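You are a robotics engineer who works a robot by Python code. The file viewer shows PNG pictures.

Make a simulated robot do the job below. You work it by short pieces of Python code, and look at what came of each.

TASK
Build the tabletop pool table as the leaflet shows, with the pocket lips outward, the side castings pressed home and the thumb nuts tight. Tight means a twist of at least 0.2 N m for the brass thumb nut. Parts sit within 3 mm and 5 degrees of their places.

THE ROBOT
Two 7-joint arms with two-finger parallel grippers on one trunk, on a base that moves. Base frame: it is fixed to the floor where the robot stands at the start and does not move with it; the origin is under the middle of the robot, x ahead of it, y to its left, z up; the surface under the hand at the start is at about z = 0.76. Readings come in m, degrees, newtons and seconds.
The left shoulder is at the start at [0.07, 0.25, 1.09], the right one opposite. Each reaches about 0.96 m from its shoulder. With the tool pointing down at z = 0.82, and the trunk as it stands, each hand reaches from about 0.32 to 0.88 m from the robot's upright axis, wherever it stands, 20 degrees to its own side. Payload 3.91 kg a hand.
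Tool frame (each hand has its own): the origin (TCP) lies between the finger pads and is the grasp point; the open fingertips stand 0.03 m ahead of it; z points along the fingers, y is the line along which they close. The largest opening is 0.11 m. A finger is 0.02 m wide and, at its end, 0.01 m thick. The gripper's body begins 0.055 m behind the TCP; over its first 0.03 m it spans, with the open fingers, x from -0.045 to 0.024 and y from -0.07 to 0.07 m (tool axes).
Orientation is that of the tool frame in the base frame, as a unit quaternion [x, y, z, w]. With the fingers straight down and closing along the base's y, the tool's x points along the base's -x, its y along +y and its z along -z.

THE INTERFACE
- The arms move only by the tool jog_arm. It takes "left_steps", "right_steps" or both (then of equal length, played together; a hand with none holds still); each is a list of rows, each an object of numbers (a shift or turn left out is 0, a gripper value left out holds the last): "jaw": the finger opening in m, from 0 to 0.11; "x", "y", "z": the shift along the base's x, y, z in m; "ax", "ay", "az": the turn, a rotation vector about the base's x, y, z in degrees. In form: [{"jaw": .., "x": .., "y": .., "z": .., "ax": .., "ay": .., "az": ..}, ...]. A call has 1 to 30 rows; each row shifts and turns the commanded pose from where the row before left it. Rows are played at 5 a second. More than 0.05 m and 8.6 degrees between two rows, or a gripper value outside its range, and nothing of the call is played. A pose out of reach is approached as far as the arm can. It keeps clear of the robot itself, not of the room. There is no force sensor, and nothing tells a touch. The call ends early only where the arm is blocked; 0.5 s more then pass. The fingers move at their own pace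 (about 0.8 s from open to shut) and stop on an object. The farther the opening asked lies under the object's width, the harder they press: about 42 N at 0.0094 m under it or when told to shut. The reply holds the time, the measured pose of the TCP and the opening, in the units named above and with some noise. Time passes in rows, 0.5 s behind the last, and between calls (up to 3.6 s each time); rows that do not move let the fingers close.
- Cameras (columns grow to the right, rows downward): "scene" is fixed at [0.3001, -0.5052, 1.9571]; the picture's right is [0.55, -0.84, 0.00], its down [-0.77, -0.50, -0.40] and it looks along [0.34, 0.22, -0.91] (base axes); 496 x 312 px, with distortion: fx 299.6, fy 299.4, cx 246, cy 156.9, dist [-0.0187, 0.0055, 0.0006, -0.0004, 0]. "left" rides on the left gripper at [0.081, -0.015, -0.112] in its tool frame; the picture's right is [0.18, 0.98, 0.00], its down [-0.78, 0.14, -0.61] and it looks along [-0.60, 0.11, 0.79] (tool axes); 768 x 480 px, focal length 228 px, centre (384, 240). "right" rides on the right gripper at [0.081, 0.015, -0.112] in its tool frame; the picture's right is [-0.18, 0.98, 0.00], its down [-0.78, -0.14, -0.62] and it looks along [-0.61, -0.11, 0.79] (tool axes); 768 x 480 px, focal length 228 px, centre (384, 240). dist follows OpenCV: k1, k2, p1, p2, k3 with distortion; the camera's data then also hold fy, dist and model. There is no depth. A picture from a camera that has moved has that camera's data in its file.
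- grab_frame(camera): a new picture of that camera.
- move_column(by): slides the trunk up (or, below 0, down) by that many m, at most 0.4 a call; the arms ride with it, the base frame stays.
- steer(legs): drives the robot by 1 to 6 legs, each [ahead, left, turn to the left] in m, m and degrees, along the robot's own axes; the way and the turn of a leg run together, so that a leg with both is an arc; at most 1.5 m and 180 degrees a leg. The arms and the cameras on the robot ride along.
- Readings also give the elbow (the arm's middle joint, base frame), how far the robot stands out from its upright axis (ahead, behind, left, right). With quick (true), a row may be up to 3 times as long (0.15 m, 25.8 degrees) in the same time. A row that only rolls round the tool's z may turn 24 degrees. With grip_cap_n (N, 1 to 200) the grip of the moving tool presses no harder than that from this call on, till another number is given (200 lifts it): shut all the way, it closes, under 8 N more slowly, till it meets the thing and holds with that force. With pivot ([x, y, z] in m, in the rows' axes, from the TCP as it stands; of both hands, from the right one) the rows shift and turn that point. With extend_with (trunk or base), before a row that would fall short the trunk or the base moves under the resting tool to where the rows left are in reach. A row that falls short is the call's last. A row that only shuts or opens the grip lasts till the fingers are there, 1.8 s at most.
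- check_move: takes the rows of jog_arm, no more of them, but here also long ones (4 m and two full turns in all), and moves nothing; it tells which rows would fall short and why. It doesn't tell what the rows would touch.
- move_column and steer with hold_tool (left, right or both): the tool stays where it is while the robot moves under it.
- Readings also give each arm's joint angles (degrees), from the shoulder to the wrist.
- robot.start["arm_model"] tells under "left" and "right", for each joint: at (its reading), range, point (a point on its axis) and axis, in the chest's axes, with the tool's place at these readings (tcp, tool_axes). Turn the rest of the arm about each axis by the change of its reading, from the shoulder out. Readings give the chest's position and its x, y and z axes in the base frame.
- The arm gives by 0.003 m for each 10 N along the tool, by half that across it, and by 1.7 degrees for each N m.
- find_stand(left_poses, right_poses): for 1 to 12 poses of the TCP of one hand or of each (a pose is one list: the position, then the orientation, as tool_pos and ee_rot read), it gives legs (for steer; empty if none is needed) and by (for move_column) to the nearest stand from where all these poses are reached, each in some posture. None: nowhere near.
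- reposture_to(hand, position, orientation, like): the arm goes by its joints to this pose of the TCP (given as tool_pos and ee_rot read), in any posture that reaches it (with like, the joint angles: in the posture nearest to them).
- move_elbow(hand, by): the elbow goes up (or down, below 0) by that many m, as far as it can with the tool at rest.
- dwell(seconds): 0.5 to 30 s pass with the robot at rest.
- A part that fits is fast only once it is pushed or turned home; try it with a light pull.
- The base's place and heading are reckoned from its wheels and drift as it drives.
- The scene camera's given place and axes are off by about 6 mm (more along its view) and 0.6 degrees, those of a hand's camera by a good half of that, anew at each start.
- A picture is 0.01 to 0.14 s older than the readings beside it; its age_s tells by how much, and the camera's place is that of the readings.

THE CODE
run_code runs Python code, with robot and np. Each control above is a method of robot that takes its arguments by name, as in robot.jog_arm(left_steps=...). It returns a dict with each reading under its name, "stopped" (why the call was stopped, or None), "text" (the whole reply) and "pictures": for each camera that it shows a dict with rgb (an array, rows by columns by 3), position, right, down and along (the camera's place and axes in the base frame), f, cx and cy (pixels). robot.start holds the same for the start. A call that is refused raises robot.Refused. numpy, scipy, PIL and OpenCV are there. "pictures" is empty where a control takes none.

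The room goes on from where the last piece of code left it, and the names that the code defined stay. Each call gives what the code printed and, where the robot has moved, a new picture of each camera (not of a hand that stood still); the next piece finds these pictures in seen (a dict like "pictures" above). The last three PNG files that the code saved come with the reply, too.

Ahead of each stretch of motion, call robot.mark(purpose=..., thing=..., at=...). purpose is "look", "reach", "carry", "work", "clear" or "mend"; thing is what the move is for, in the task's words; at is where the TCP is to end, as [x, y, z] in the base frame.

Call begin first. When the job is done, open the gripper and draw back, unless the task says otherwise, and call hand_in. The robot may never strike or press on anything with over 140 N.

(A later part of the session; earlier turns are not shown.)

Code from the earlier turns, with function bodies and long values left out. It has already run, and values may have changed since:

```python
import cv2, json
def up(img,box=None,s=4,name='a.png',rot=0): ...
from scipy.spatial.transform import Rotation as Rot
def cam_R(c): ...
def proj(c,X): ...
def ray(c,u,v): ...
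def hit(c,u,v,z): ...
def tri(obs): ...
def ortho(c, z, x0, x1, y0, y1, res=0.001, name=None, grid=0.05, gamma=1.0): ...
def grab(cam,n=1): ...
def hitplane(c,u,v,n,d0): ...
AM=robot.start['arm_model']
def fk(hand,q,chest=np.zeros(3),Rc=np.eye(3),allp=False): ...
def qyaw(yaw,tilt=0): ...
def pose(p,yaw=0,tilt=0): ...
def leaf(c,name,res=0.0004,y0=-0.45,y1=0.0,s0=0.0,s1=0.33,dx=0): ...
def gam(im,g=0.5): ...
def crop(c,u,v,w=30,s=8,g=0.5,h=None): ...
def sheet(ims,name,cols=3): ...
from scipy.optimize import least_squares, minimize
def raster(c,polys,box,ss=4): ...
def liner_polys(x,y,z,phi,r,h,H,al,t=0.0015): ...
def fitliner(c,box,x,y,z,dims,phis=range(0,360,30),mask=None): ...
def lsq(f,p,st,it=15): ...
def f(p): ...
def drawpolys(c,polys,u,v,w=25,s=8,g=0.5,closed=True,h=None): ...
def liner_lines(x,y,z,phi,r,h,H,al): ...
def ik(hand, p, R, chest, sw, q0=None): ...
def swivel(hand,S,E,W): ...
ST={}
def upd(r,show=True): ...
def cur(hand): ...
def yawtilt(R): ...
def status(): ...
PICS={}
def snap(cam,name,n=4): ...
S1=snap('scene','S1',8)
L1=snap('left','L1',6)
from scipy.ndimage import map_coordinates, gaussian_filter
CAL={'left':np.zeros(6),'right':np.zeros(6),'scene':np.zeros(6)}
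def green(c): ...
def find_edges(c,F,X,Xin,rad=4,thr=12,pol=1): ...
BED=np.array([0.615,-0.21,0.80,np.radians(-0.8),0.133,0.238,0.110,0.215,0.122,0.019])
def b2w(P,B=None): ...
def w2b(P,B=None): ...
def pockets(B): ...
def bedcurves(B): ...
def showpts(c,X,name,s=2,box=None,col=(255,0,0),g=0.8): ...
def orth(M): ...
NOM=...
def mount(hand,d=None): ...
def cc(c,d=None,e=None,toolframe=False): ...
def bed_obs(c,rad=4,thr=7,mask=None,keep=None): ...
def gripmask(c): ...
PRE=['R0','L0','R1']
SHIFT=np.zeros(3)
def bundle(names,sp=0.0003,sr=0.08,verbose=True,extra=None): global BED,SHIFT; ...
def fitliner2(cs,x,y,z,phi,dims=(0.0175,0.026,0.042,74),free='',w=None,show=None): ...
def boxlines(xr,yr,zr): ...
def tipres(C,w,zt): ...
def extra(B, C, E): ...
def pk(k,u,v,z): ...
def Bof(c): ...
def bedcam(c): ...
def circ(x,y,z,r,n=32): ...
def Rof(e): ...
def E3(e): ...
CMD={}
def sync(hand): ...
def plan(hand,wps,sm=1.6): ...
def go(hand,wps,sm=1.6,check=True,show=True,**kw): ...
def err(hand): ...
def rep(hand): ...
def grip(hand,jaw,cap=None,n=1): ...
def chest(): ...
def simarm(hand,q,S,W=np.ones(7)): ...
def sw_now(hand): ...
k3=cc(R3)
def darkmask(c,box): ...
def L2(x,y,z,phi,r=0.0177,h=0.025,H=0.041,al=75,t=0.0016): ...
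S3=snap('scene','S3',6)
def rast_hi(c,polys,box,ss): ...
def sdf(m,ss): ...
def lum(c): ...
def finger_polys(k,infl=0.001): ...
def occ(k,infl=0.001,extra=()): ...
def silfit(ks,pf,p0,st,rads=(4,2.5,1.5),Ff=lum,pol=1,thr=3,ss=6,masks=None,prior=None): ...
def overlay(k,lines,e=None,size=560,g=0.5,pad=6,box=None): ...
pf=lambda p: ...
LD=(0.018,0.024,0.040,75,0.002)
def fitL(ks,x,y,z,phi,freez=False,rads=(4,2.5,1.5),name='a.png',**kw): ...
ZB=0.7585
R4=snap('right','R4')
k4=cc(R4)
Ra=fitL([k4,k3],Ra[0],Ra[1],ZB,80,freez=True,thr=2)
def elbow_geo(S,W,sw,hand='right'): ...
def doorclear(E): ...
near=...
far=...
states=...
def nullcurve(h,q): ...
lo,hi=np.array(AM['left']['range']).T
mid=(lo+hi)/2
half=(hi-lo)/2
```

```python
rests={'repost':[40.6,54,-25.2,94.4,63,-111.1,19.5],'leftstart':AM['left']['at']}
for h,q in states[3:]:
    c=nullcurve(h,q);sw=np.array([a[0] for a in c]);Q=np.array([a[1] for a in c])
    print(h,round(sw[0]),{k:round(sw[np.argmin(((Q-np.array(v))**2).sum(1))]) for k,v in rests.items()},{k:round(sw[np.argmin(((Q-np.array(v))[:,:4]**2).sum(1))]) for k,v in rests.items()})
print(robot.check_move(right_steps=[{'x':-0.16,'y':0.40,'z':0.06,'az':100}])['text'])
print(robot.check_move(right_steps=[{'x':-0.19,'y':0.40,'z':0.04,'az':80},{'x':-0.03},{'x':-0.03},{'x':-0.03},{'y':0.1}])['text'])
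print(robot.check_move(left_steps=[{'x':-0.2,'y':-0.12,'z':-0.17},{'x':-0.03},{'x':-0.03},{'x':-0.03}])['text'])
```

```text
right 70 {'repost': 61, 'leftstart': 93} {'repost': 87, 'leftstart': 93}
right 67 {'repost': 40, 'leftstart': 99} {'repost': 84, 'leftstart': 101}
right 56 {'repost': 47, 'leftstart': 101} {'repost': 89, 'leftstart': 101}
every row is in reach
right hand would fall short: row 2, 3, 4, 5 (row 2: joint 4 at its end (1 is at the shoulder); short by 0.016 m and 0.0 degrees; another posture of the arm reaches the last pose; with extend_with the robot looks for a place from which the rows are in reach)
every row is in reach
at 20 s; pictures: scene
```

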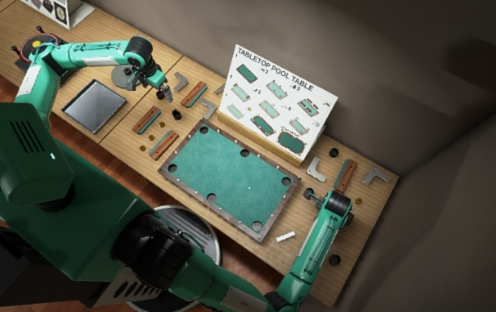

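```python
def resync(hand):
    j=CMD[hand][6];sync(hand);CMD[hand][6]=j
def mv(hand,wps,**kw):
    resync(hand);return go(hand,wps,**kw)
def totool(hand,X):
    p,R=cur(hand);return R.inv().apply(np.asarray(X)-p)
mv('right',[dict(p=[Ra[0],Ra[1],0.806],e=-80,v=0.015)])
grip('right',0.0,cap=18)
R5=snap('right','R5');k5=cc(R5)
Rg=fitL([k5],Ra[0],Ra[1],0.759,Ra[3],rads=(2.5,1.5),thr=2);print(totool('right',Rg[:3]))
```

```text
right [ 0.6483 -0.6027  0.8068] [-79.61   0.26   0.22] gap 0.0518 | meas-cmd mm [2.5 0.4 0.8] deg [-0.22 -0.26  0.39] | elb [0.2741, -0.5994, 0.9752] q [3.8, 48.5, -0.2, 93.0, 48.5, -95.3, 81.8] t 20.7
right [ 0.6483 -0.6027  0.8069] [-79.61   0.25   0.06] gap 0.0357 | meas-cmd mm [2.5 0.4 0.9] deg [-0.24 -0.1   0.39] | elb [0.2717, -0.6006, 0.9745] q [3.8, 48.5, -0.2, 93.0, 48.4, -95.4, 81.8] t 22.0
liner [ 647.9 -603.1   65.4] (0.37, 111)
[-0.00009696 -0.00052014  0.04790037]
at 22 s; pictures: scene, right, a.png
```

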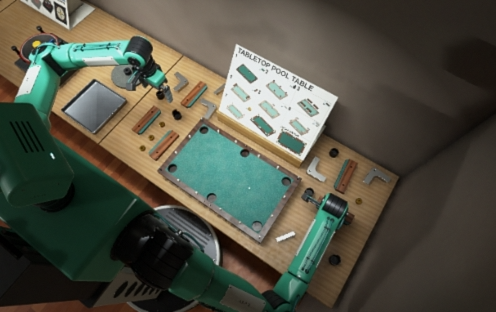

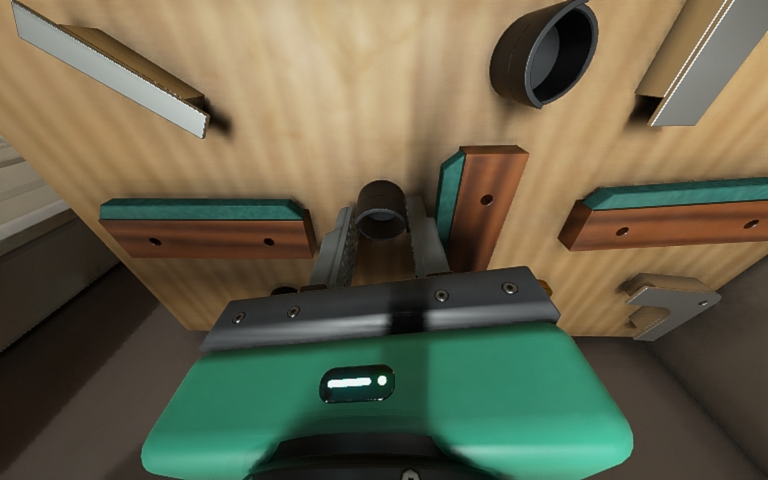

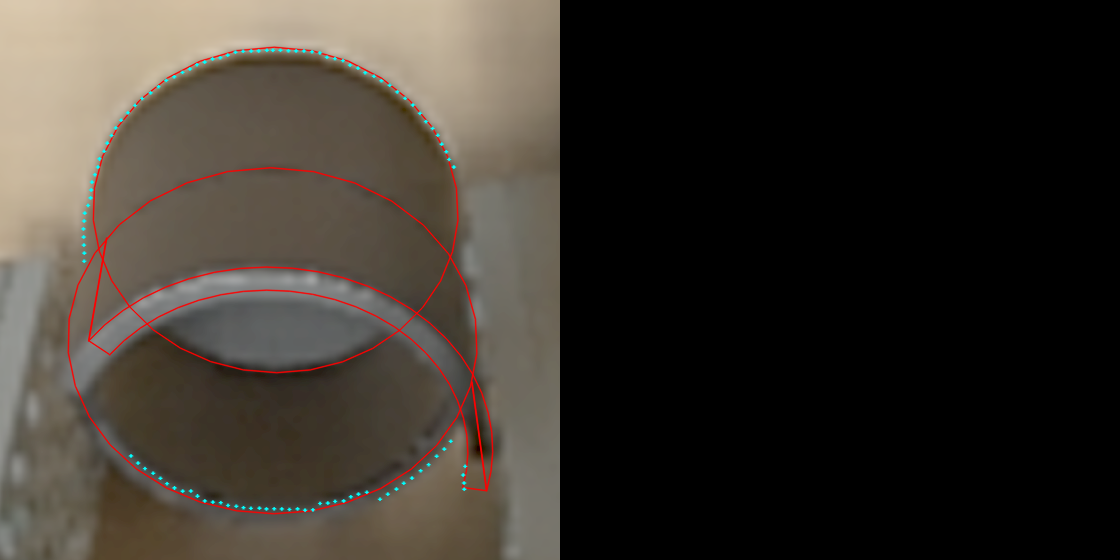

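```python
R5=snap('right','R5',10);k5=cc(R5)
def ends(x,y,z,phi,LDs=None):
    r,h,H,al,t=LDs or LD;o=[]
    for a in np.radians([phi-al,phi+al]):
        P=lambda rr,zz:[x+rr*np.cos(a),y+rr*np.sin(a),z+zz];o.append(np.array([P(r,h),P(r,H),P(r-t,H),P(r-t,h)]))
    return o
def stretch(im,lo=None,hi=None):
    lo=np.percentile(im,1) if lo is None else lo;hi=np.percentile(im,85) if hi is None else hi
    return (255*np.clip((im.astype(float)-lo)/(hi-lo),0,1)**0.6).astype(np.uint8)
def pair(k,lines,u,v,w=32,s=10,hi=90):
    kk=dict(k);kk['rgb']=stretch(k['rgb'],3,hi);return [crop(kk,u,v,w,s,1),drawpolys(kk,lines,u,v,w,s,1)]
sheet(pair(k5,ends(0.6483,-0.603,0.759,77),381,210)+pair(k4,ends(Ra[0],Ra[1],0.759,77),384,190),'a.png',2)
```

```text
at 22 s; pictures: a.png
```

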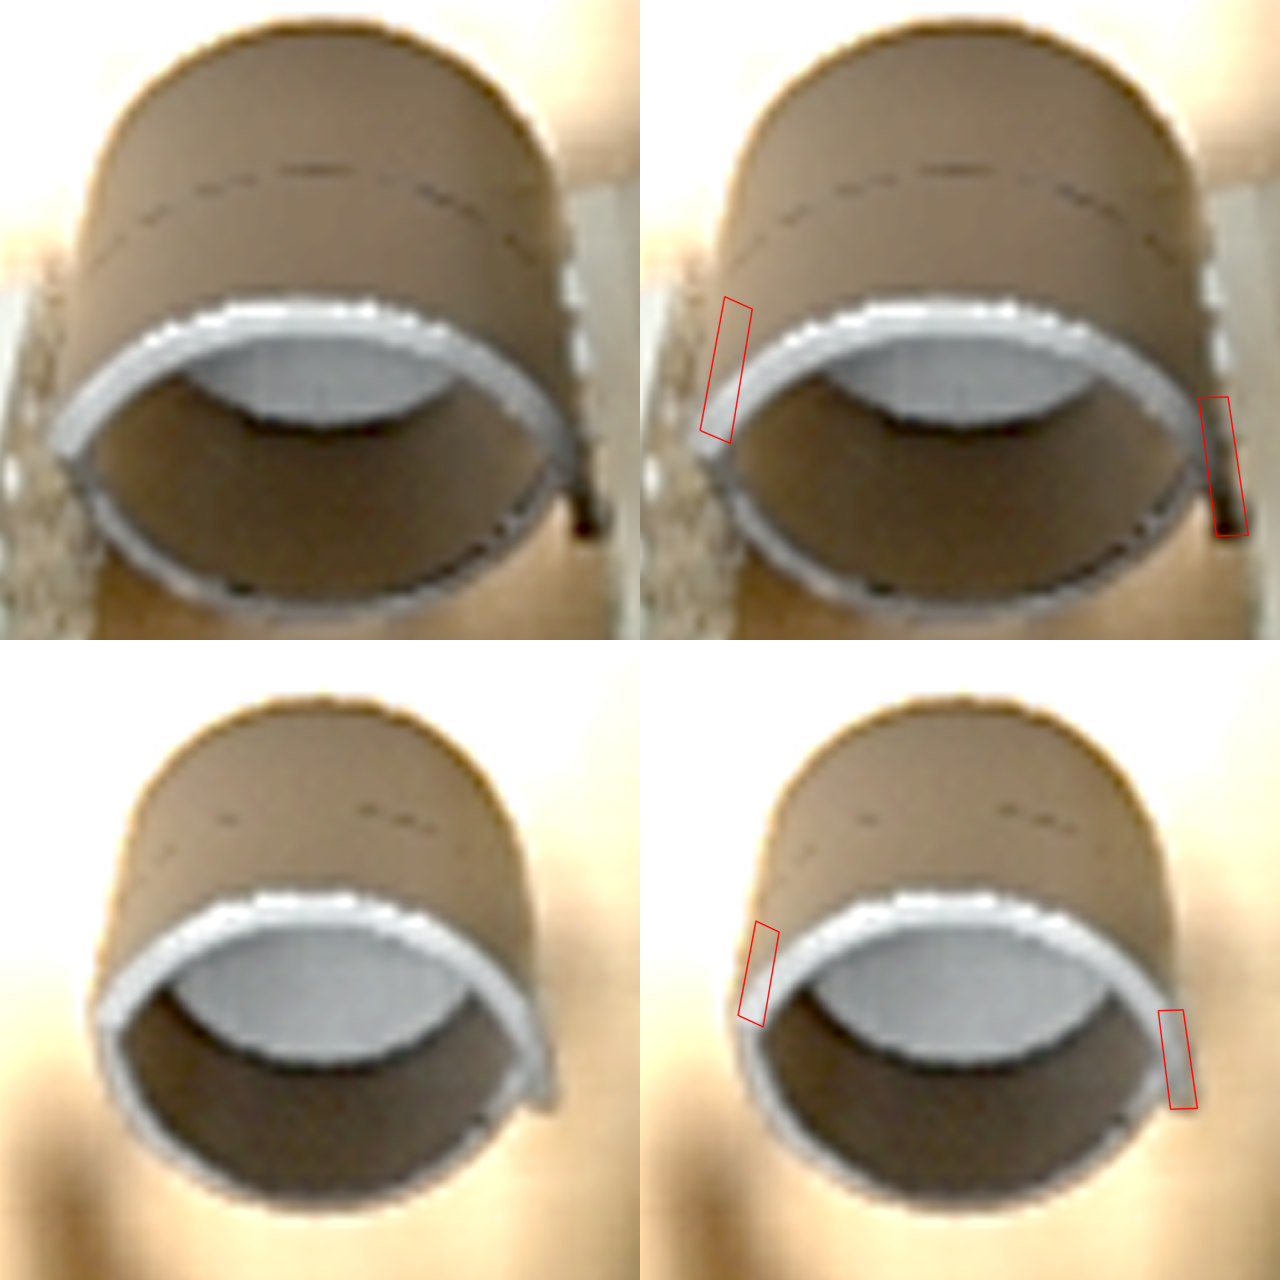

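```python
def lipdir(k,a,b,ztop,ctr):
    A,B=hit(k,*a,ztop),hit(k,*b,ztop);d=B-A;n=np.array([-d[1],d[0]]);m=(A+B)[:2]/2-ctr[:2]
    if n@m<0:n=-n
    an=[np.degrees(np.arctan2(*(X-ctr)[1::-1])) for X in(A,B)]
    return round(np.degrees(np.arctan2(n[1],n[0])),1),np.round(an,1),round(np.linalg.norm(d)*1e3,1)
print(lipdir(k5,(355.2,223.5),(408,232),0.799,np.array([0.648,-0.603,0])),lipdir(k4,(352+10.8,158+39.3),(352+54.3,158+47),0.799,Ra[:3]))
HELD={}
HELD['right']=dict(p=np.array([0.0,-0.0002,0.0479]),phi=78.5-yawtilt(cur('right')[1])[0])
def pocket(name):
    i={'fl':0,'fr':1,'nl':2,'nr':3,'fm':4,'nm':5}[name];xy=pockets(BED)[i]
    return b2w([xy[0],xy[1],0]),{'fl':45,'fr':-45,'nl':135,'nr':-135,'fm':0,'nm':180}[name]+np.degrees(BED[3])
def wrap(a,c=0): return (a-c+180)%360-180+c
def liner_tcp(hand,name,dz,yc=0):
    P,ps=pocket(name);yaw=wrap(ps-HELD[hand]['phi'],yc);e=E3([yaw]+list(HELD[hand].get('tr',[0,0])))
    return P+[0,0,dz]-Rof(e).apply(HELD[hand]['p']),e
T,e=liner_tcp('right','nm',0.014);print(T,e)
robot.mark(purpose='carry',thing='pocket liner',at=list(T-[0,0,0.029]))
mv('right',[dict(d=[0,0.005,0.045],v=0.025),dict(p=[0.615,-0.52,0.925],e=-65),dict(p=[T[0]+0.01,T[1]-0.02,0.925],e=e[0]-6),dict(p=T,e=e,v=0.015)])
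print(sw_now('right'))
R6=snap('right','R6');k6=cc(R6)
```

```text
(np.float64(78.9), array([157. ,   0.7]), np.float64(33.4)) (np.float64(78.5), array([155.4,   1.5]), np.float64(32.8))
[ 0.48207409 -0.20798539  0.88968014] [20.61122881  0.          0.        ]
right [ 0.4778 -0.2066  0.8883] [20.28 -0.09  0.13] gap 0.0357 | meas-cmd mm [-4.3  1.4 -1.4] deg [ 0.09  0.13 -0.33] | elb [0.4347, -0.5688, 1.016] q [40.4, 44.9, -73.1, 140.3, 52.5, -101.8, 65.5] t 27.1
65.9618675300924
at 27 s; pictures: scene, right
```

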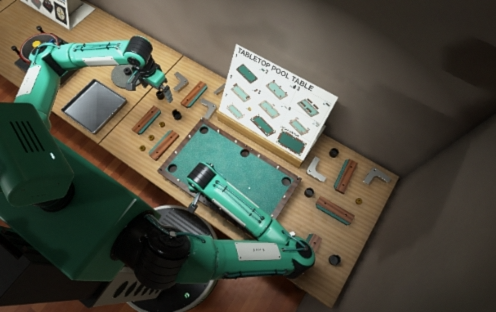

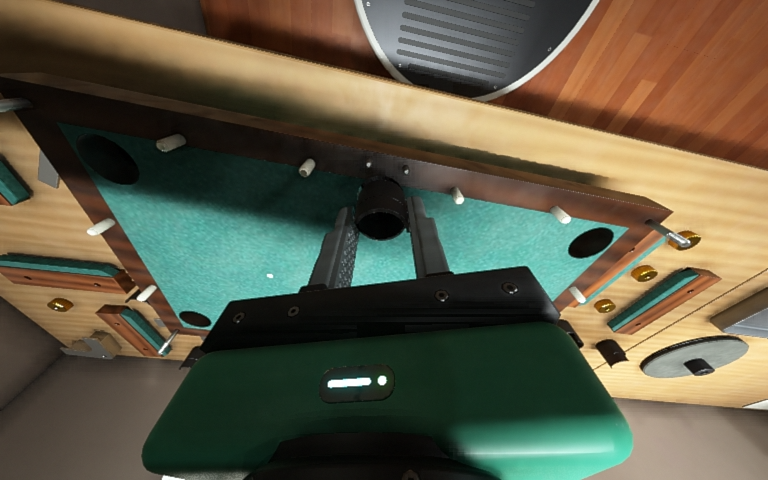

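```python
def maskfn(k,extra=()):
    m=occ(k,0.002,extra);return lambda uv: map_coordinates(m,[uv[:,1],uv[:,0]],order=0,mode='nearest')>0
def bed_obs(c,rad=4,thr=4,extra=(),keep=None):
    k=cc(c);B=Bof(c);P,T,N,K=bedcurves(BED);F=green(c)
    uv,n,ok,b=find_edges(k,F,(b2w(P,B),b2w(P+T*1e-4,B)),b2w(P+N*1e-3,B),rad,thr)
    ins=uv+n*2.5;out=uv-n*2.5
    Fi=map_coordinates(F,[ins[:,1],ins[:,0]],order=1,mode='nearest');Fo=map_coordinates(F,[out[:,1],out[:,0]],order=1,mode='nearest')
    ok&=(Fi>14)&(Fo<0.35*Fi)&~maskfn(k,list(extra)+[b2w(np.concatenate([circ(x,y,0,0.0045,8),circ(x,y,0.017,0.0045,8)]),B) for x,y in DOWELS if (b2w([x,y,0],B)-k['position'])@k['along']>0.03])(uv)
    if keep is not None: ok&=np.isin(K,keep)
    c['bo']=(np.nonzero(ok)[0],uv[ok],n[ok]);return ok.sum()
DOWELS=[(sx*0.132,sy*y) for sx in(1,-1) for sy in(1,-1) for y in(0.057,0.147)]+[(sx*0.045,sy*0.232) for sx in(1,-1) for sy in(1,-1)]
def heldliner(k,hand):
    p,R=k['tp'];H=HELD[hand]['p'];return R.apply(np.concatenate([circ(H[0],H[1],H[2],0.0195),circ(H[0],H[1],H[2]-0.04,0.0195)]))+p
names=['R0','L0','R1','R2','L1','R3','R6']
for rad in(4,2):
    for nm in names: bed_obs(PICS[nm],rad,extra=[heldliner(cc(R6),'right')] if nm=='R6' else ())
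    bundle(names,extra=extra,verbose=rad==2)
k6=cc(R6);p,R=k6['tp'];P,ps=pocket('nm');print('liner-pocket',((p+R.apply(HELD['right']['p'])-P)*1e3).round(2))
im=showpts(k6,R6['bo'][1],'a.png')
hl=R.apply(circ(*HELD['right']['p'],0.018))+p
kk=dict(k6);kk['rgb']=stretch(k6['rgb'],0,70)
sheet([crop(kk,381,200,55,6,1),drawpolys(kk,[hl,circ(*P,BED[9])],381,200,55,6,1)],'b.png',2)
```

```text
BED [ 596.1 -210.5  827.2  -22.3  128.   226.1  105.   205.5  114.2   18.6] yaw -1.28 sd [0.4 0.2 0.5 1.1 0.1 0.2 0.1 0.2 0.1 0. ]
left [0.08 0.42 0.14] [-0.7  1.7  0.4] sd [0.1  0.17 0.08] [0.6 0.4 0.5]
right [0.34 0.08 0.21] [2.  2.5 3.6] sd [0.05 0.06 0.07] [0.3 0.2 0.4]
shift [0.3 1.  2.4]
R0 287 mad 0.20 [ 0.1  -0.03  0.01] [0.2  0.53 0.2 ]
L0 107 mad 0.10 [-0.14  0.06 -0.1 ] [-0.27 -0.23  0.16]
R1 172 mad 0.16 [-0.1  -0.01  0.01] [ 0.07 -0.31 -0.41]
R2 174 mad 0.19 [-0.05  0.06  0.04] [-0.41 -0.2  -0.07]
L1 106 mad 0.12 [ 0.14 -0.04  0.09] [ 0.11  0.27 -0.2 ]
R3 63 mad 0.30 [-0.01 -0.03  0.04] [ 0.17  0.17 -0.11]
R6 145 mad 0.10 [ 0.    0.   -0.11] [ 0.13 -0.23  0.43]
liner-pocket [-4.06  1.06 13.62]
at 27 s; pictures: a.png, b.png
```

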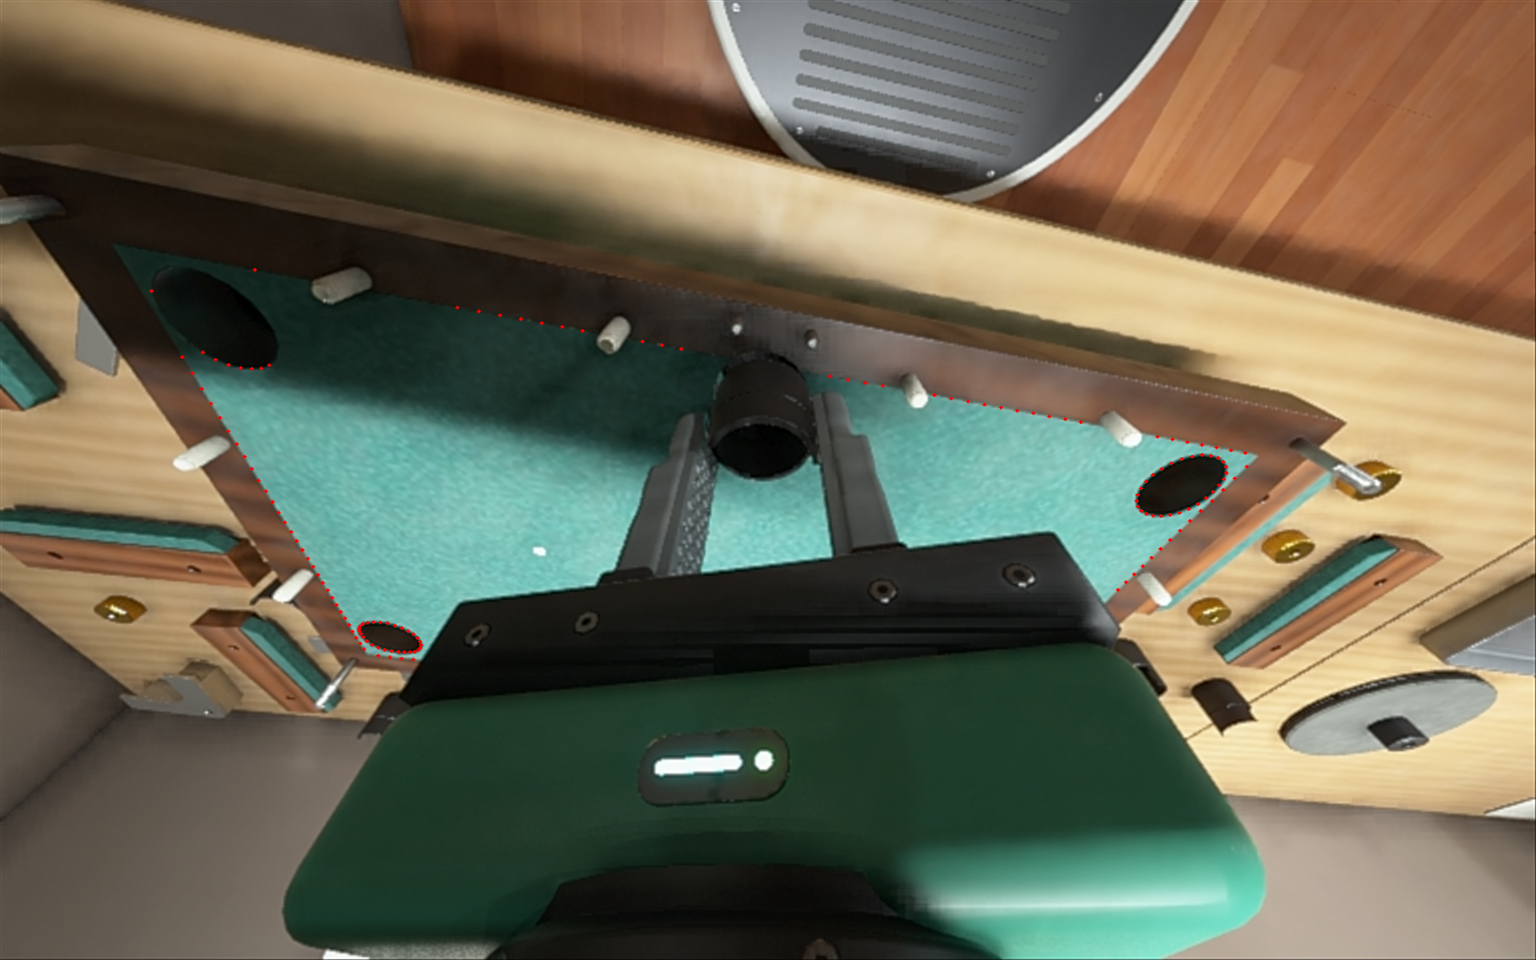

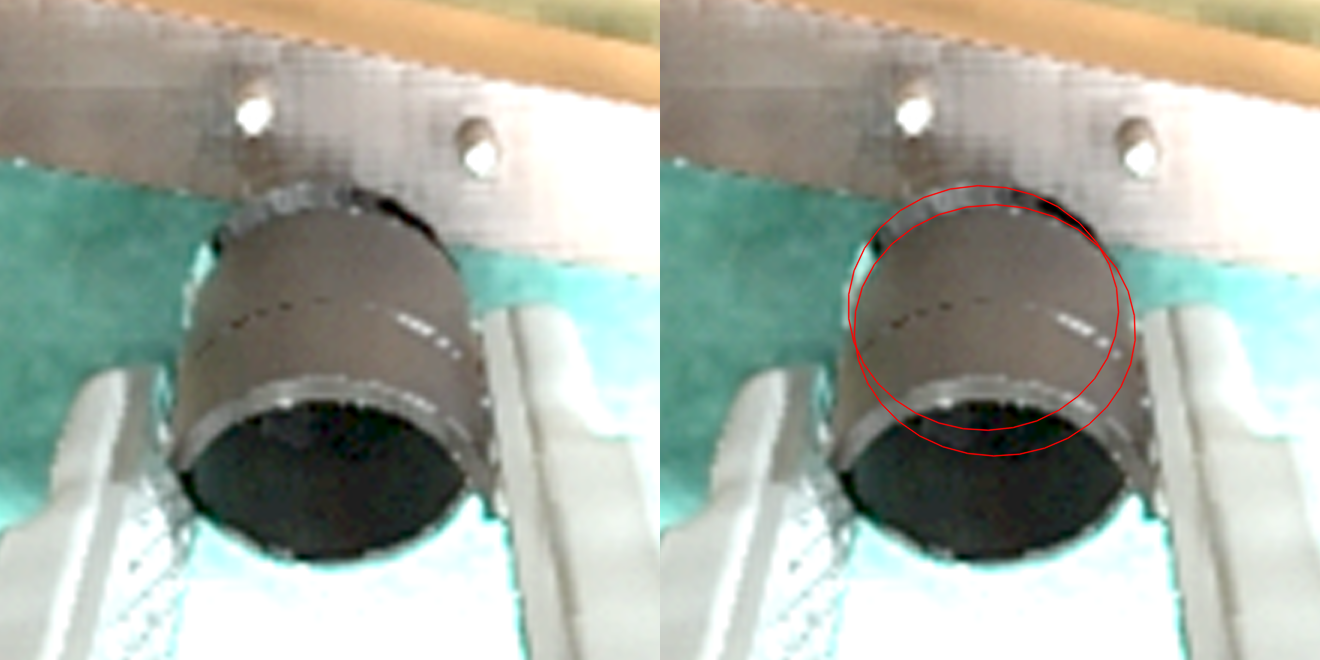

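```python
HELD['right']['phi']+=0.2
def servo(hand,T,e,tol=0.3,n=3,v=0.012,bias=np.zeros(3)):
    for i in range(n):
        p,R=cur(hand);d=(T-p)*1e3
        if i and np.linalg.norm(d[:2])<tol: break
        mv(hand,[dict(p=T,e=e,v=v)],sm=0.9 if i else 1.2,check=False)
T,e=liner_tcp('right','nm',0.003)
servo('right',T,e,n=1)
```

```text
right [ 0.4816 -0.2084  0.879 ] [20.28 -0.21  0.15] gap 0.0357 | meas-cmd mm [-0.3 -0.6  0.9] deg [ 0.07  0.25 -0.13] | elb [0.431, -0.5731, 1.0162] q [39.8, 45.3, -73.5, 139.1, 51.5, -100.5, 64.3] t 28.0
at 28 s; pictures: scene, right
```

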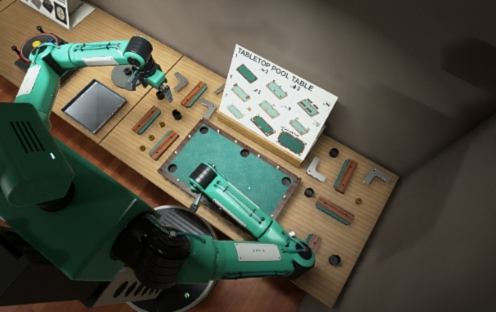

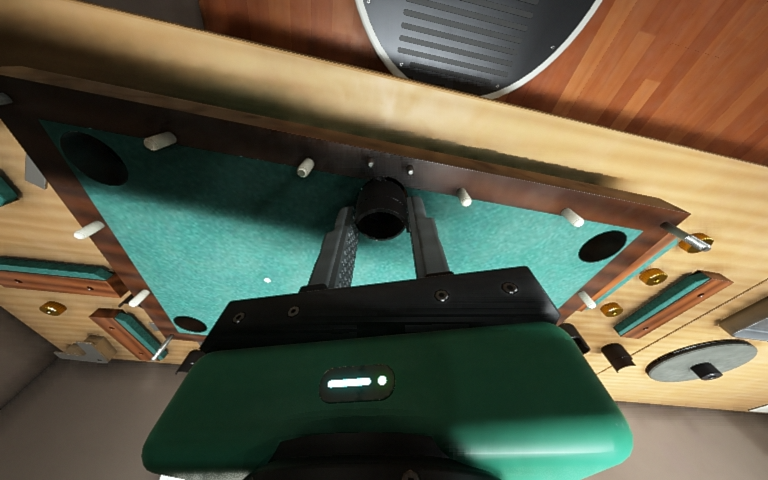

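```python
def locate(c,extra=(),rads=(3,1.8),verbose=True):
    """per-picture pose correction against the fixed bed"""
    c['e']=np.zeros(6)
    for rad in rads:
        bed_obs(c,rad,extra=extra);idx,uv,nn=c['bo'];X=b2w(bedcurves(BED)[0][idx])
        def f(e):
            r=((proj(cc(c,None,e),X)-uv)*nn).sum(1)
            return np.r_[np.sign(r)*np.sqrt(2*0.09*(np.sqrt(1+r*r/0.09)-1))/0.7,e/([np.radians(0.08)]*3+[0.0003]*3)]
        c['e']=least_squares(f,c['e'],x_scale=0.001,method='lm').x
    if verbose: print('locate',len(idx),np.degrees(c['e'][:3]).round(2),(c['e'][3:]*1e3).round(2),'mad',np.median(abs(((proj(cc(c),X)-uv)*nn).sum(1))).round(2))
    return cc(c)
R7=snap('right','R7');k7=locate(R7,[heldliner(cc(R7),'right')])
p,R=k7['tp'];P,ps=pocket('nm');d=p+R.apply(HELD['right']['p'])-P;print('liner-pocket',(d*1e3).round(2))
mv('right',[dict(d=[-d[0],-d[1],-0.003],v=0.004),dict(d=[0,0,-0.006],v=0.004)],sm=1.0,check=False)
R8=snap('right','R8');k8=cc(R8);p,R=k8['tp'];print(((p+R.apply(HELD['right']['p'])-P)*1e3).round(2))
def st(c,hi=70):
    kk=dict(c);kk['rgb']=stretch(c['rgb'],0,hi);return kk
sheet([crop(st(k7),381,205,45,7,1),crop(st(k8),381,205,45,7,1)],'a.png',2)
```

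```text
locate 147 [ 0.03 -0.04 -0.07] [ 0.15 -0.03  0.37] mad 0.11
liner-pocket [-0.3  -0.54  4.26]
right [ 0.4824 -0.2085  0.8709] [20.28 -0.07  0.25] gap 0.0357 | meas-cmd mm [ 0.5 -0.6  0.9] deg [ 0.14 -0.1   0.  ] | elb [0.4279, -0.5708, 1.0123] q [39.1, 45.3, -74.0, 138.2, 50.4, -99.5, 63.7] t 29.1
[ 0.39 -0.52 -4.21]
at 29 s; pictures: scene, right, a.png
```

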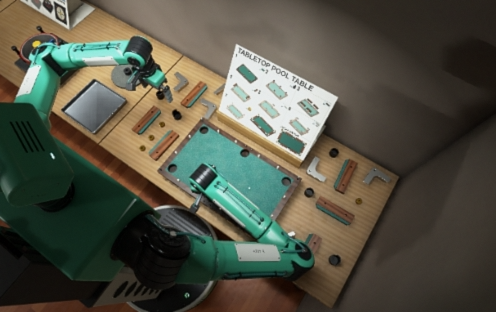

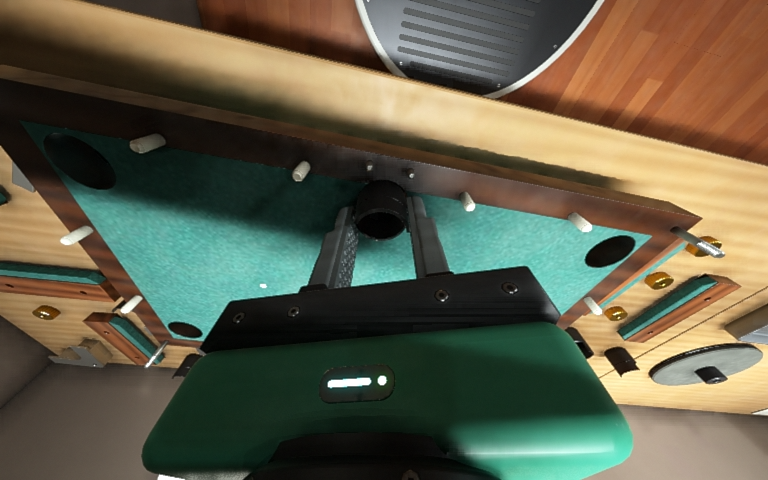

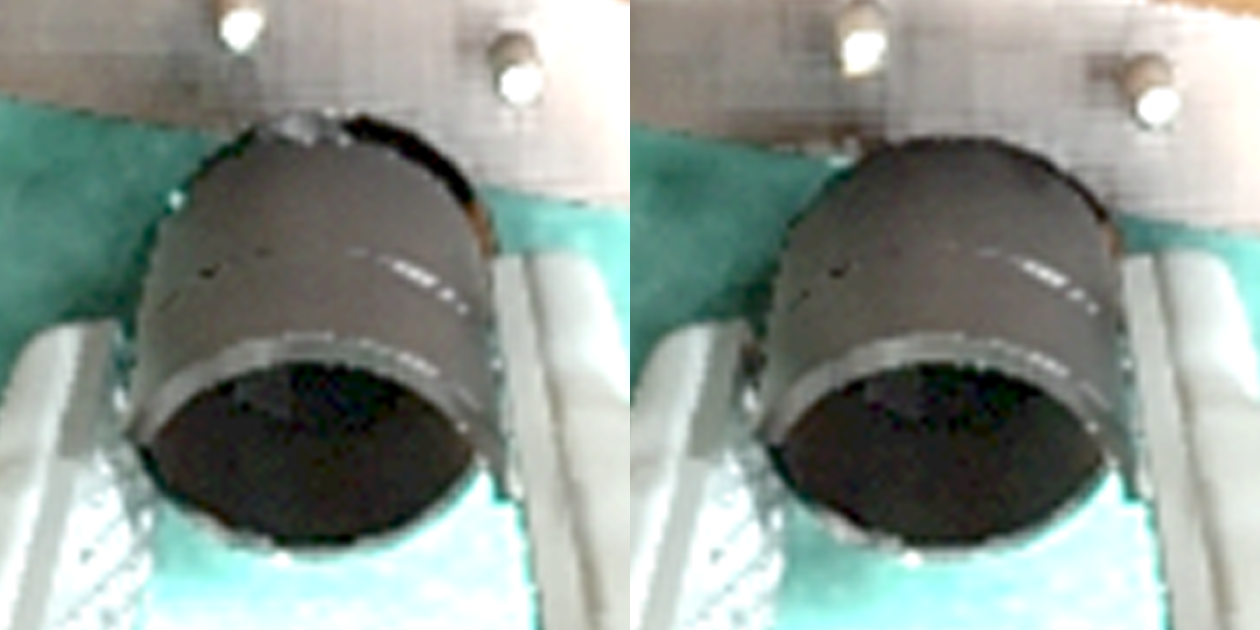

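```python
mv('right',[dict(d=[-0.0004,0.0006,0.8585-cur('right')[0][2]],v=0.008)],sm=1.0,check=False)
robot.mark(purpose='clear',thing='pocket liner',at=[0.482,-0.208,0.905])
go('right',[dict(jaw=0.05,n=2),dict(n=1),dict(d=[0.002,0,0.047],v=0.025)],sm=1.0)
R9=snap('right','R9',6);k9=locate(R9)
P,ps=pocket('nm')
sheet(pair(k9,L2(P[0],P[1],P[2]-0.024,ps,*LD),*proj(k9,P+[0,0,0.005]),w=36,s=9,hi=80),'a.png',2)
```

```text
right [ 0.4841 -0.2081  0.8603] [20.28 -0.17  0.38] gap 0.0357 | meas-cmd mm [ 2.1 -0.2  1.8] deg [0.09 0.13 0.  ] | elb [0.4224, -0.5715, 1.0115] q [38.2, 45.5, -74.7, 137.1, 48.9, -98.1, 62.8] t 29.9
right [ 0.4874 -0.2101  0.9046] [20.28 -0.07  0.25] gap 0.0498 | meas-cmd mm [ 3.4 -2.2 -0.9] deg [-0.  0.  0.] | elb [0.4376, -0.5716, 1.0231] q [41.8, 45.1, -70.7, 140.9, 55.7, -103.2, 65.2] t 31.6
locate 154 [-0.09  0.02 -0.07] [-1.43 -0.38  0.62] mad 0.16
at 32 s; pictures: scene, right, a.png
```

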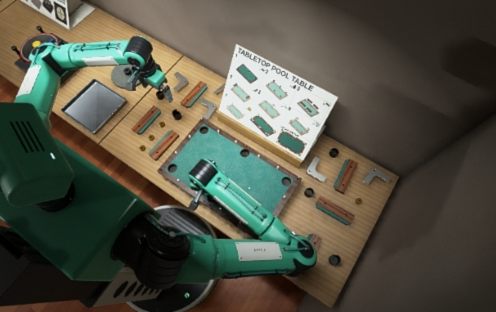

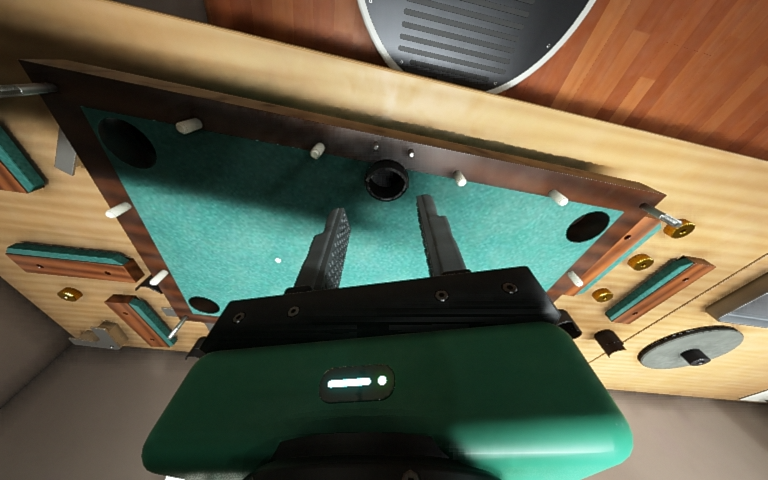

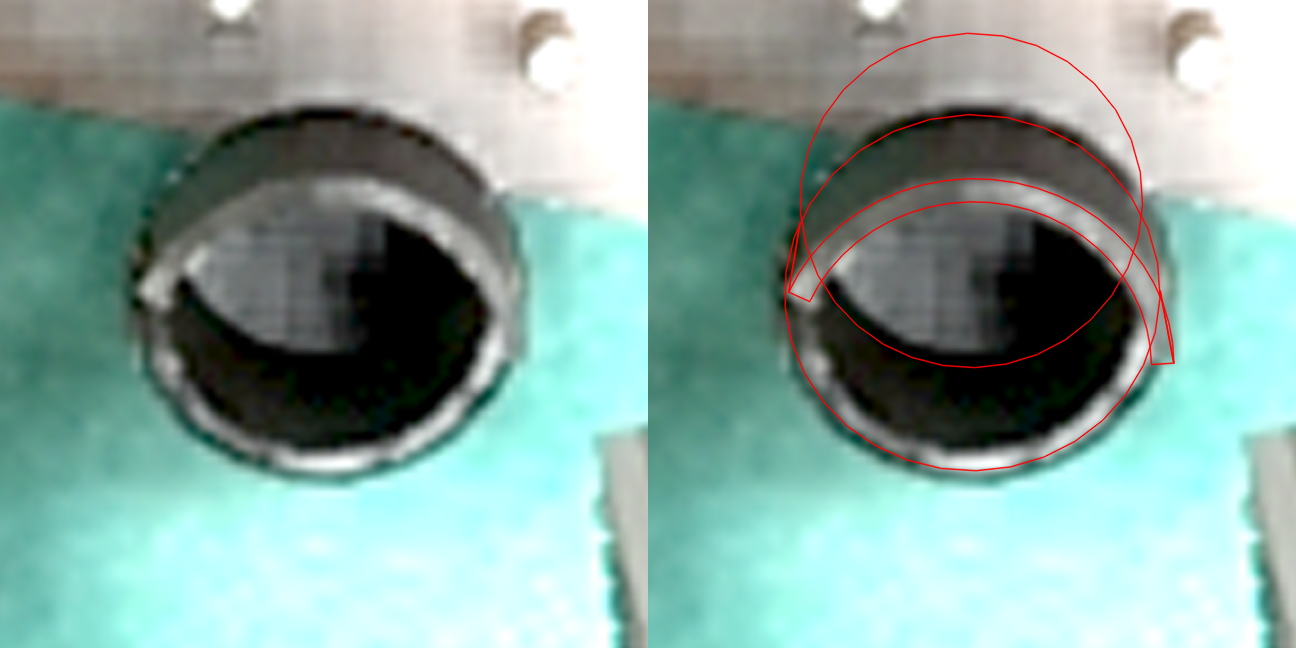

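```python
S4=snap('scene','S4',10)
def shift(a,b,box):
    A=cv2.cvtColor(a['rgb'][box[1]:box[3],box[0]:box[2]],cv2.COLOR_RGB2GRAY).astype(np.float32);B=cv2.cvtColor(b['rgb'][box[1]:box[3],box[0]:box[2]],cv2.COLOR_RGB2GRAY).astype(np.float32)
    W=np.eye(2,3,dtype=np.float32);cc_,W=cv2.findTransformECC(A,B,W,cv2.MOTION_TRANSLATION,(3,100,1e-6),None,1)
    u,v=(box[0]+box[2])/2,(box[1]+box[3])/2
    return ((hit(a,u+W[0,2],v+W[1,2],0.82)-hit(a,u,v,0.82))[:2]*1e3).round(2),round(cc_,3)
for box in[(195,120,216,140),(234,143,256,162),(276,171,294,190),(328,252,342,268),(350,160,395,210)]: print(box,shift(S1,S4,box))
def gp(hand):
    r=robot.grab_frame(camera=hand);return {k:v for k,v in r.items() if k!='pictures'}
print(gp('right'))
for nm in['R3','R4','R5','R6','R7','R8','R9']:
    c=PICS[nm];t,T=fk('right',c['q'],np.array([0.1735,-0.0505,1.2385]));p,R=c['tool']
    print(nm,((t-p)*1e3).round(1),Rot.from_matrix(T@R.as_matrix().T).as_rotvec(degrees=True).round(2),(R.inv().apply(c['position']-p)*1e3).round(1))
```

```text
(195, 120, 216, 140) (array([-0.05,  0.11]), 0.999)
(234, 143, 256, 162) (array([-0.01,  0.06]), 1.0)
Traceback (most recent call last):
  File "code34", line 8, in <module>
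    for box in[(195,120,216,140),(234,143,256,162),(276,171,294,190),(328,252,342,268),(350,160,395,210)]: print(box,shift(S1,S4,box))
                                                                                                                     ~~~~~^^^^^^^^^^^
  File "code34", line 5, in shift
    W=np.eye(2,3,dtype=np.float32);cc_,W=cv2.findTransformECC(A,B,W,cv2.MOTION_TRANSLATION,(3,100,1e-6),None,1)
                                         ~~~~~~~~~~~~~~~~~~~~^^^^^^^^^^^^^^^^^^^^^^^^^^^^^^^^^^^^^^^^^^^^^^^^^^
cv2.error: OpenCV(4.12.0) /io/opencv/modules/video/src/ecc.cpp:589: error: (-7:Iterations do not converge) The algorithm stopped before its convergence. The correlation is going to be minimized. Images may be uncorrelated or non-overlapped in function 'findTransformECC'
at 32 s; pictures: none, as the robot has not moved
```

```python
def gp(hand):
    r=robot.grab_frame(camera=hand);return {k:v for k,v in r.items() if k!='pictures'}
print(gp('right'))
for nm in['R2','R3','R4','R5','R6','R7','R8','R9']:
    c=PICS[nm];t,T=fk('right',c['q'],np.array([0.1735,-0.0505,1.2385]));p,R=c['tool']
    print(nm,((t-p)*1e3).round(1),Rot.from_matrix(T@R.as_matrix().T).as_rotvec(degrees=True).round(2),'cam-tool',((c['position']-p-R.apply(NOM['right'][0]))*1e3).round(1))
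def locate(c,extra=(),rads=(3,1.8),verbose=True,sp=0.001,sr=0.15):
    c['e']=np.zeros(6)
    for rad in rads:
        bed_obs(c,rad,extra=extra);idx,uv,nn=c['bo'];X=b2w(bedcurves(BED)[0][idx])
        def f(e):
            r=((proj(cc(c,None,e),X)-uv)*nn).sum(1)
            return np.r_[np.sign(r)*np.sqrt(2*0.09*(np.sqrt(1+r*r/0.09)-1))/0.7,e/([np.radians(sr)]*3+[sp]*3)]
        c['e']=least_squares(f,c['e'],x_scale=0.001,method='lm').x
    if verbose: print('locate',len(idx),np.degrees(c['e'][:3]).round(2),(c['e'][3:]*1e3).round(2),'mad',np.median(abs(((proj(cc(c),X)-uv)*nn).sum(1))).round(2))
    return cc(c)
for c in(R6,R7,R8,R9): locate(c,[heldliner(cc(c),'right')])
R9b=snap('right','R9b');locate(R9b);print(R9b['position'],R9['position'])
```

```text
{'stopped': None, 'text': 'taken', 'taken': ''}
R2 [-0.7  3.1  3.5] [-0.05 -0.31  0.26] cam-tool [-0.5  0.8 -1.6]
R3 [1.  2.2 6.4] [-0.14 -0.48  0.4 ] cam-tool [-0.8 -1.1  1. ]
R4 [1.6 3.3 4.6] [-0.05 -0.36  0.27] cam-tool [ 0.5 -0.4  0.4]
R5 [0.7 2.7 4.4] [-0.1  -0.36  0.17] cam-tool [-2.3 -0.2 -0.7]
R6 [0.6 1.  4.2] [-0.02 -0.39  0.24] cam-tool [ 0.9 -1.3  0.1]
R7 [0.4 1.3 4.3] [ 0.01 -0.46  0.27] cam-tool [ 0.7 -0.9  0.4]
R8 [0.4 2.2 3.9] [-0.01 -0.31  0.26] cam-tool [1.8 0.6 0.9]
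R9 [-1.8  1.5  4.8] [ 0.01 -0.42  0.3 ] cam-tool [-0.6 -0.6  1.6]
locate 145 [ 0.03  0.01 -0.1 ] [ 0.13 -0.4   0.47] mad 0.11
locate 147 [ 0.04 -0.04 -0.07] [ 0.15 -0.08  0.39] mad 0.12
locate 148 [ 0.   -0.01 -0.07] [0.12 0.03 0.1 ] mad 0.12
locate 144 [ 0.01 -0.03 -0.05] [-1.64 -0.9   0.71] mad 0.13
locate 152 [-0.01 -0.05 -0.07] [-1.73 -0.74  0.65] mad 0.12
[ 0.4059 -0.2251  1.0184] [ 0.4059 -0.2251  1.0184]
at 32 s; pictures: none, as the robot has not moved
```

```python
status();print(ST['chest axes'],ST['trunk travel left (down, up)'])
L2_=snap('left','L2');locate(L2_);locate(L1);print(L1['tool'][0],L2_['tool'][0])
print(np.abs(L2_['rgb'].astype(float)-L1['rgb']).mean())
for box in[(255,125,295,165),(400,40,450,135),(100,100,170,160)]:
    A=cv2.cvtColor(L1['rgb'][box[1]:box[3],box[0]:box[2]],cv2.COLOR_RGB2GRAY).astype(np.float32);B=cv2.cvtColor(L2_['rgb'][box[1]:box[3],box[0]:box[2]],cv2.COLOR_RGB2GRAY).astype(np.float32)
    print(cv2.findTransformECC(A,B,np.eye(2,3,dtype=np.float32),cv2.MOTION_TRANSLATION,(3,100,1e-6),None,1)[1][:,2])
```

```text
left [0.6676 0.1446 1.0541] [-0.34 -0.11 -0.  ] gap 0.1101 q [69.5, 45.3, -63.8, 118.8, 82.4, -106.6, 69.1] elb [0.5211, 0.4693, 1.1439]
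right [ 0.4874 -0.2101  0.9046] [20.28 -0.07  0.25] gap 0.0498 q [41.8, 45.1, -70.7, 140.9, 55.7, -103.2, 65.2] elb [0.4376, -0.5716, 1.0231]
t 31.6 chest [0.1731, -0.049, 1.2374] base [0.171, -0.0495, -0.2] out [0.548, 0.29, 0.602, 0.598]
[[1.0, -0.0055, -0.0032], [0.0055, 1.0, 0.0], [0.0032, 0.0, 1.0]] [-0.673, 0.267]
locate 106 [ 0.03 -0.07  0.06] [ 0.51  0.12 -0.06] mad 0.1
locate 105 [ 0.11 -0.03  0.08] [ 0.23  0.32 -0.56] mad 0.12
[0.668  0.1435 1.0551] [0.6676 0.1446 1.0541]
1.751292136863426
[-0.47453088 -0.01947656]
[-0.3672163  -0.01680089]
[-0.49111286 -0.01447037]
at 32 s; pictures: none, as the robot has not moved
```

```python
H_=[([0.6358,-0.5265,0.8634],[7.1,58.6,-12.0,107.1,59.0,-95.9,100.8],[0.8,-1.5,-1.6]),([0.6357,-0.5267,0.8641],[5.2,40.1,4.7,106.9,42.6,-111.1,87.8],[0.7,-1.7,-0.9]),([0.6447,-0.6024,0.8414],[4.3,50.3,1.5,96.1,50.9,-99.6,83.7],[-0.7,-0.1,-1.6]),([0.6483,-0.6027,0.8068],[3.8,48.5,-0.2,93.0,48.5,-95.3,81.8],[1.8,0.3,-0.8]),([0.4778,-0.2066,0.8883],[40.4,44.9,-73.1,140.3,52.5,-101.8,65.5],[-2.5,1.7,-2.2]),([0.4816,-0.2084,0.879],[39.8,45.3,-73.5,139.1,51.5,-100.5,64.3],[-2.8,1.1,-1.3]),([0.4824,-0.2085,0.8709],[39.1,45.3,-74.0,138.2,50.4,-99.5,63.7],[-2.3,0.5,-0.4]),([0.4841,-0.2081,0.8603],[38.2,45.5,-74.7,137.1,48.9,-98.1,62.8],[-0.2,0.3,1.4]),([0.4874,-0.2101,0.9046],[41.8,45.1,-70.7,140.9,55.7,-103.2,65.2],[1.1,-1.7,-1.3])]
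for p,q,ce in H_:
    t,T=fk('right',q,np.array([0.1735,-0.0505,1.2385]));d=(t-p)*1e3
    print('fk-read',d.round(1),' read-cmd',ce,' fk-cmd',(d+ce).round(1))
```

```text
fk-read [1.  2.2 6.4]  read-cmd [0.8, -1.5, -1.6]  fk-cmd [1.8 0.7 4.8]
fk-read [1.3 2.3 4. ]  read-cmd [0.7, -1.7, -0.9]  fk-cmd [2.  0.6 3.1]
fk-read [1.6 3.3 4.6]  read-cmd [-0.7, -0.1, -1.6]  fk-cmd [0.9 3.2 3. ]
fk-read [1.  3.  4.5]  read-cmd [1.8, 0.3, -0.8]  fk-cmd [2.8 3.3 3.7]
fk-read [0.6 1.  4.2]  read-cmd [-2.5, 1.7, -2.2]  fk-cmd [-1.9  2.7  2. ]
fk-read [0.4 1.3 4.3]  read-cmd [-2.8, 1.1, -1.3]  fk-cmd [-2.4  2.4  3. ]
fk-read [0.4 2.2 3.9]  read-cmd [-2.3, 0.5, -0.4]  fk-cmd [-1.9  2.7  3.5]
fk-read [-0.6  1.4  3.2]  read-cmd [-0.2, 0.3, 1.4]  fk-cmd [-0.8  1.7  4.6]
fk-read [-1.8  1.5  4.8]  read-cmd [1.1, -1.7, -1.3]  fk-cmd [-0.7 -0.2  3.5]
at 32 s; pictures: none, as the robot has not moved
```

```python
for nm in['R3','R4','R5','R6','R7','R8','R9','R9b','R2','L1','L2']: PICS[nm]['stand']=1
robot.mark(purpose='reach',thing='pocket liner',at=[0.725,-0.517,0.806])
mv('right',[dict(p=[0.53,-0.27,0.925],e=8),dict(p=[0.705,-0.495,0.925],e=-40),dict(p=[0.725,-0.517,0.885],e=-45,jaw=0.052,v=0.025)])
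R10=snap('right','R10');locate(R10)
print(sw_now('right'))
r=upd(robot.steer(legs=[[0.035,0.105,5]],hold_tool='both'))
R11=snap('right','R11');L3=snap('left','L3')
```

```text
right [ 0.7229 -0.5185  0.8856] [-44.77   0.04  -0.11] gap 0.0515 | meas-cmd mm [-2.1 -1.5  0.6] deg [-0.11  0.04  0.23] | elb [0.3787, -0.6562, 1.1093] q [44.2, 64.2, -53.0, 94.8, 71.1, -86.0, 69.3] t 35.7
locate 36 [-0.03 -0.01  0.06] [-0.04  0.23 -0.79] mad 0.45
80.7455130806709
left [0.6686 0.1456 1.0543] [-0.34 -0.23  0.11] gap 0.1101 q [71.7, 24.3, -68.5, 115.1, 80.1, -109.3, 81.0] elb [0.5896, 0.49, 1.1303]
right [ 0.7235 -0.5165  0.8874] [-44.41   0.15  -0.06] gap 0.0515 q [33.2, 82.6, -50.5, 92.2, 82.6, -73.2, 57.5] elb [0.3726, -0.5734, 1.1852]
t 38.9 chest [0.2043, 0.0584, 1.2363] base [0.1998, 0.0604, 4.7] out [0.532, 0.29, 0.472, 0.709]
at 39 s; pictures: scene, right
```

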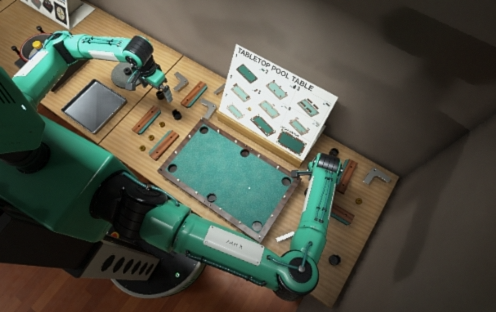

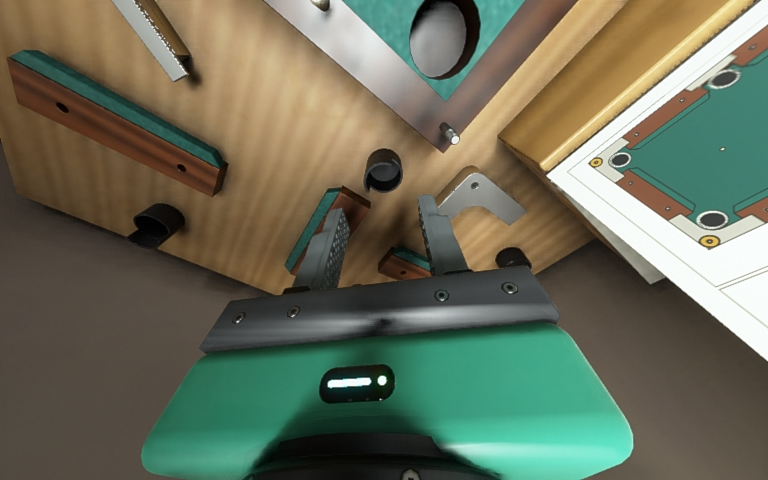

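```python
for nm in PRE: PICS[nm]['stand']=0
PICS['R10']['stand']=1
SH={0:SHIFT.copy(),1:np.zeros(3)}
def Bof(c):
    B=BED.copy()
    if c.get('stand',2) in SH: B[[0,1,3]]+=SH[c['stand']]
    return B
def bundle(names,sp=0.0005,sr=0.08,verbose=True,extra=extra):
    global BED
    n=len(names)
    def unpack(x): return x[:10],{'left':x[10:16],'right':x[16:22]},{0:x[22:25],1:x[25:28]},x[28:].reshape(n,6)
    def f(x,det=False):
        B,C,sh,E=unpack(x);P=bedcurves(B)[0];o=[]
        for i,nm in enumerate(names):
            c=PICS[nm];k=cc(c,C[c['cam']],E[i]);Bi=B.copy()
            if c.get('stand',2) in sh: Bi[[0,1,3]]+=sh[c['stand']]
            idx,uv,nn=c['bo'];r=((proj(k,b2w(P[idx],Bi))-uv)*nn).sum(1)
            o.append(r if det else np.sign(r)*np.sqrt(2*0.09*(np.sqrt(1+r*r/0.09)-1))/0.6)
        if det: return o
        for h in C: o+=[C[h][:3]/np.radians(0.4),C[h][3:]/0.003]
        o+=[sh[0]/[0.005,0.005,0.01],sh[1]/[0.005,0.005,0.01],(E/([np.radians(sr)]*3+[sp]*3)).ravel()]
        if extra: o+=extra(B,C,E)
        return np.concatenate(o)
    x0=np.r_[BED,CAL['left'],CAL['right'],SH[0],SH[1],np.concatenate([PICS[nm].get('e',np.zeros(6)) for nm in names])]
    r=least_squares(f,x0,x_scale=0.001,method='lm',max_nfev=12*len(x0))
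    B,C,sh,E=unpack(r.x);BED=B.copy();SH.update({k:v.copy() for k,v in sh.items()});CAL.update({h:C[h].copy() for h in C})
    sd=np.sqrt(np.diag(np.linalg.inv(r.jac.T@r.jac)))
    for i,nm in enumerate(names): PICS[nm]['e']=E[i].copy()
    if verbose:
        print('BED',(BED*1e3).round(1),'yaw',np.degrees(BED[3]).round(2),'sd',(sd[:10]*1e3).round(1))
        for j,h in enumerate(C): print(h,np.degrees(C[h][:3]).round(2),(C[h][3:]*1e3).round(1),'sd',np.degrees(sd[10+6*j:13+6*j]).round(2),(sd[13+6*j:16+6*j]*1e3).round(1))
        print('shift',{k:(v*1e3).round(1) for k,v in sh.items()})
        for nm,o,e in zip(names,f(r.x,True),E): print(nm,len(o),'mad %.2f'%np.median(abs(o)),np.degrees(e[:3]).round(2),(e[3:]*1e3).round(2))
names=['R0','L0','R1','R2','L1','R3','R6','R9','R10','R11','L3']
for rad in(6,3,2):
    for nm in('R10','R11','L3'): bed_obs(PICS[nm],rad)
    bundle(names,verbose=rad==2)
k11=cc(R11)
Rb=fitL([k11],0.725,-0.517,0.759,175,name='a.png')
leaf(k11,'b.png',res=0.00012,y0=-0.45,y1=-0.30,s0=0.0,s1=0.125,dx=-0.008)
up(R11['rgb'],(570,10,768,260),5,'c.png')
```

```text
BED [ 596.8 -211.1  827.   -24.2  128.1  226.2  105.1  205.6  114.4   18.7] yaw -1.39 sd [0.6 0.4 0.6 1.6 0.1 0.2 0.1 0.2 0.2 0. ]
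left [0.   0.1  0.18] [-0.   1.5  0.9] sd [0.1  0.18 0.07] [0.6 0.4 0.6]
right [0.34 0.03 0.3 ] [2.  2.7 3.8] sd [0.05 0.06 0.07] [0.3 0.2 0.5]
shift {0: array([0.3, 1.6, 2.9]), 1: array([0.1, 0.8, 0.1])}
R0 287 mad 0.21 [ 0.08 -0.    0.  ] [0.41 0.87 0.4 ]
L0 107 mad 0.10 [-0.13  0.05 -0.1 ] [-0.6  -0.4   0.47]
R1 172 mad 0.18 [-0.08 -0.01  0.01] [ 0.19 -0.48 -0.61]
R2 174 mad 0.20 [-0.05  0.03  0.02] [-0.48 -0.08 -0.15]
L1 105 mad 0.11 [ 0.1  -0.03  0.05] [ 0.25  0.48 -0.32]
R3 63 mad 0.20 [ 0.   -0.01  0.02] [ 0.37  0.24 -0.08]
R6 145 mad 0.14 [ 0.05  0.02 -0.08] [ 0.77 -0.18  0.48]
R9 144 mad 0.13 [-0.    0.01 -0.05] [-0.96 -0.52  0.74]
R10 36 mad 0.32 [-0.01 -0.    0.02] [ 0.04  0.06 -0.27]
R11 38 mad 0.28 [-0.02  0.    0.01] [-0.16  0.02 -0.52]
L3 106 mad 0.11 [ 0.04 -0.02  0.04] [ 0.17  0.   -0.14]
liner [ 725.2 -517.7  174.1] (0.41, 128)
at 39 s; pictures: a.png, b.png, c.png
```

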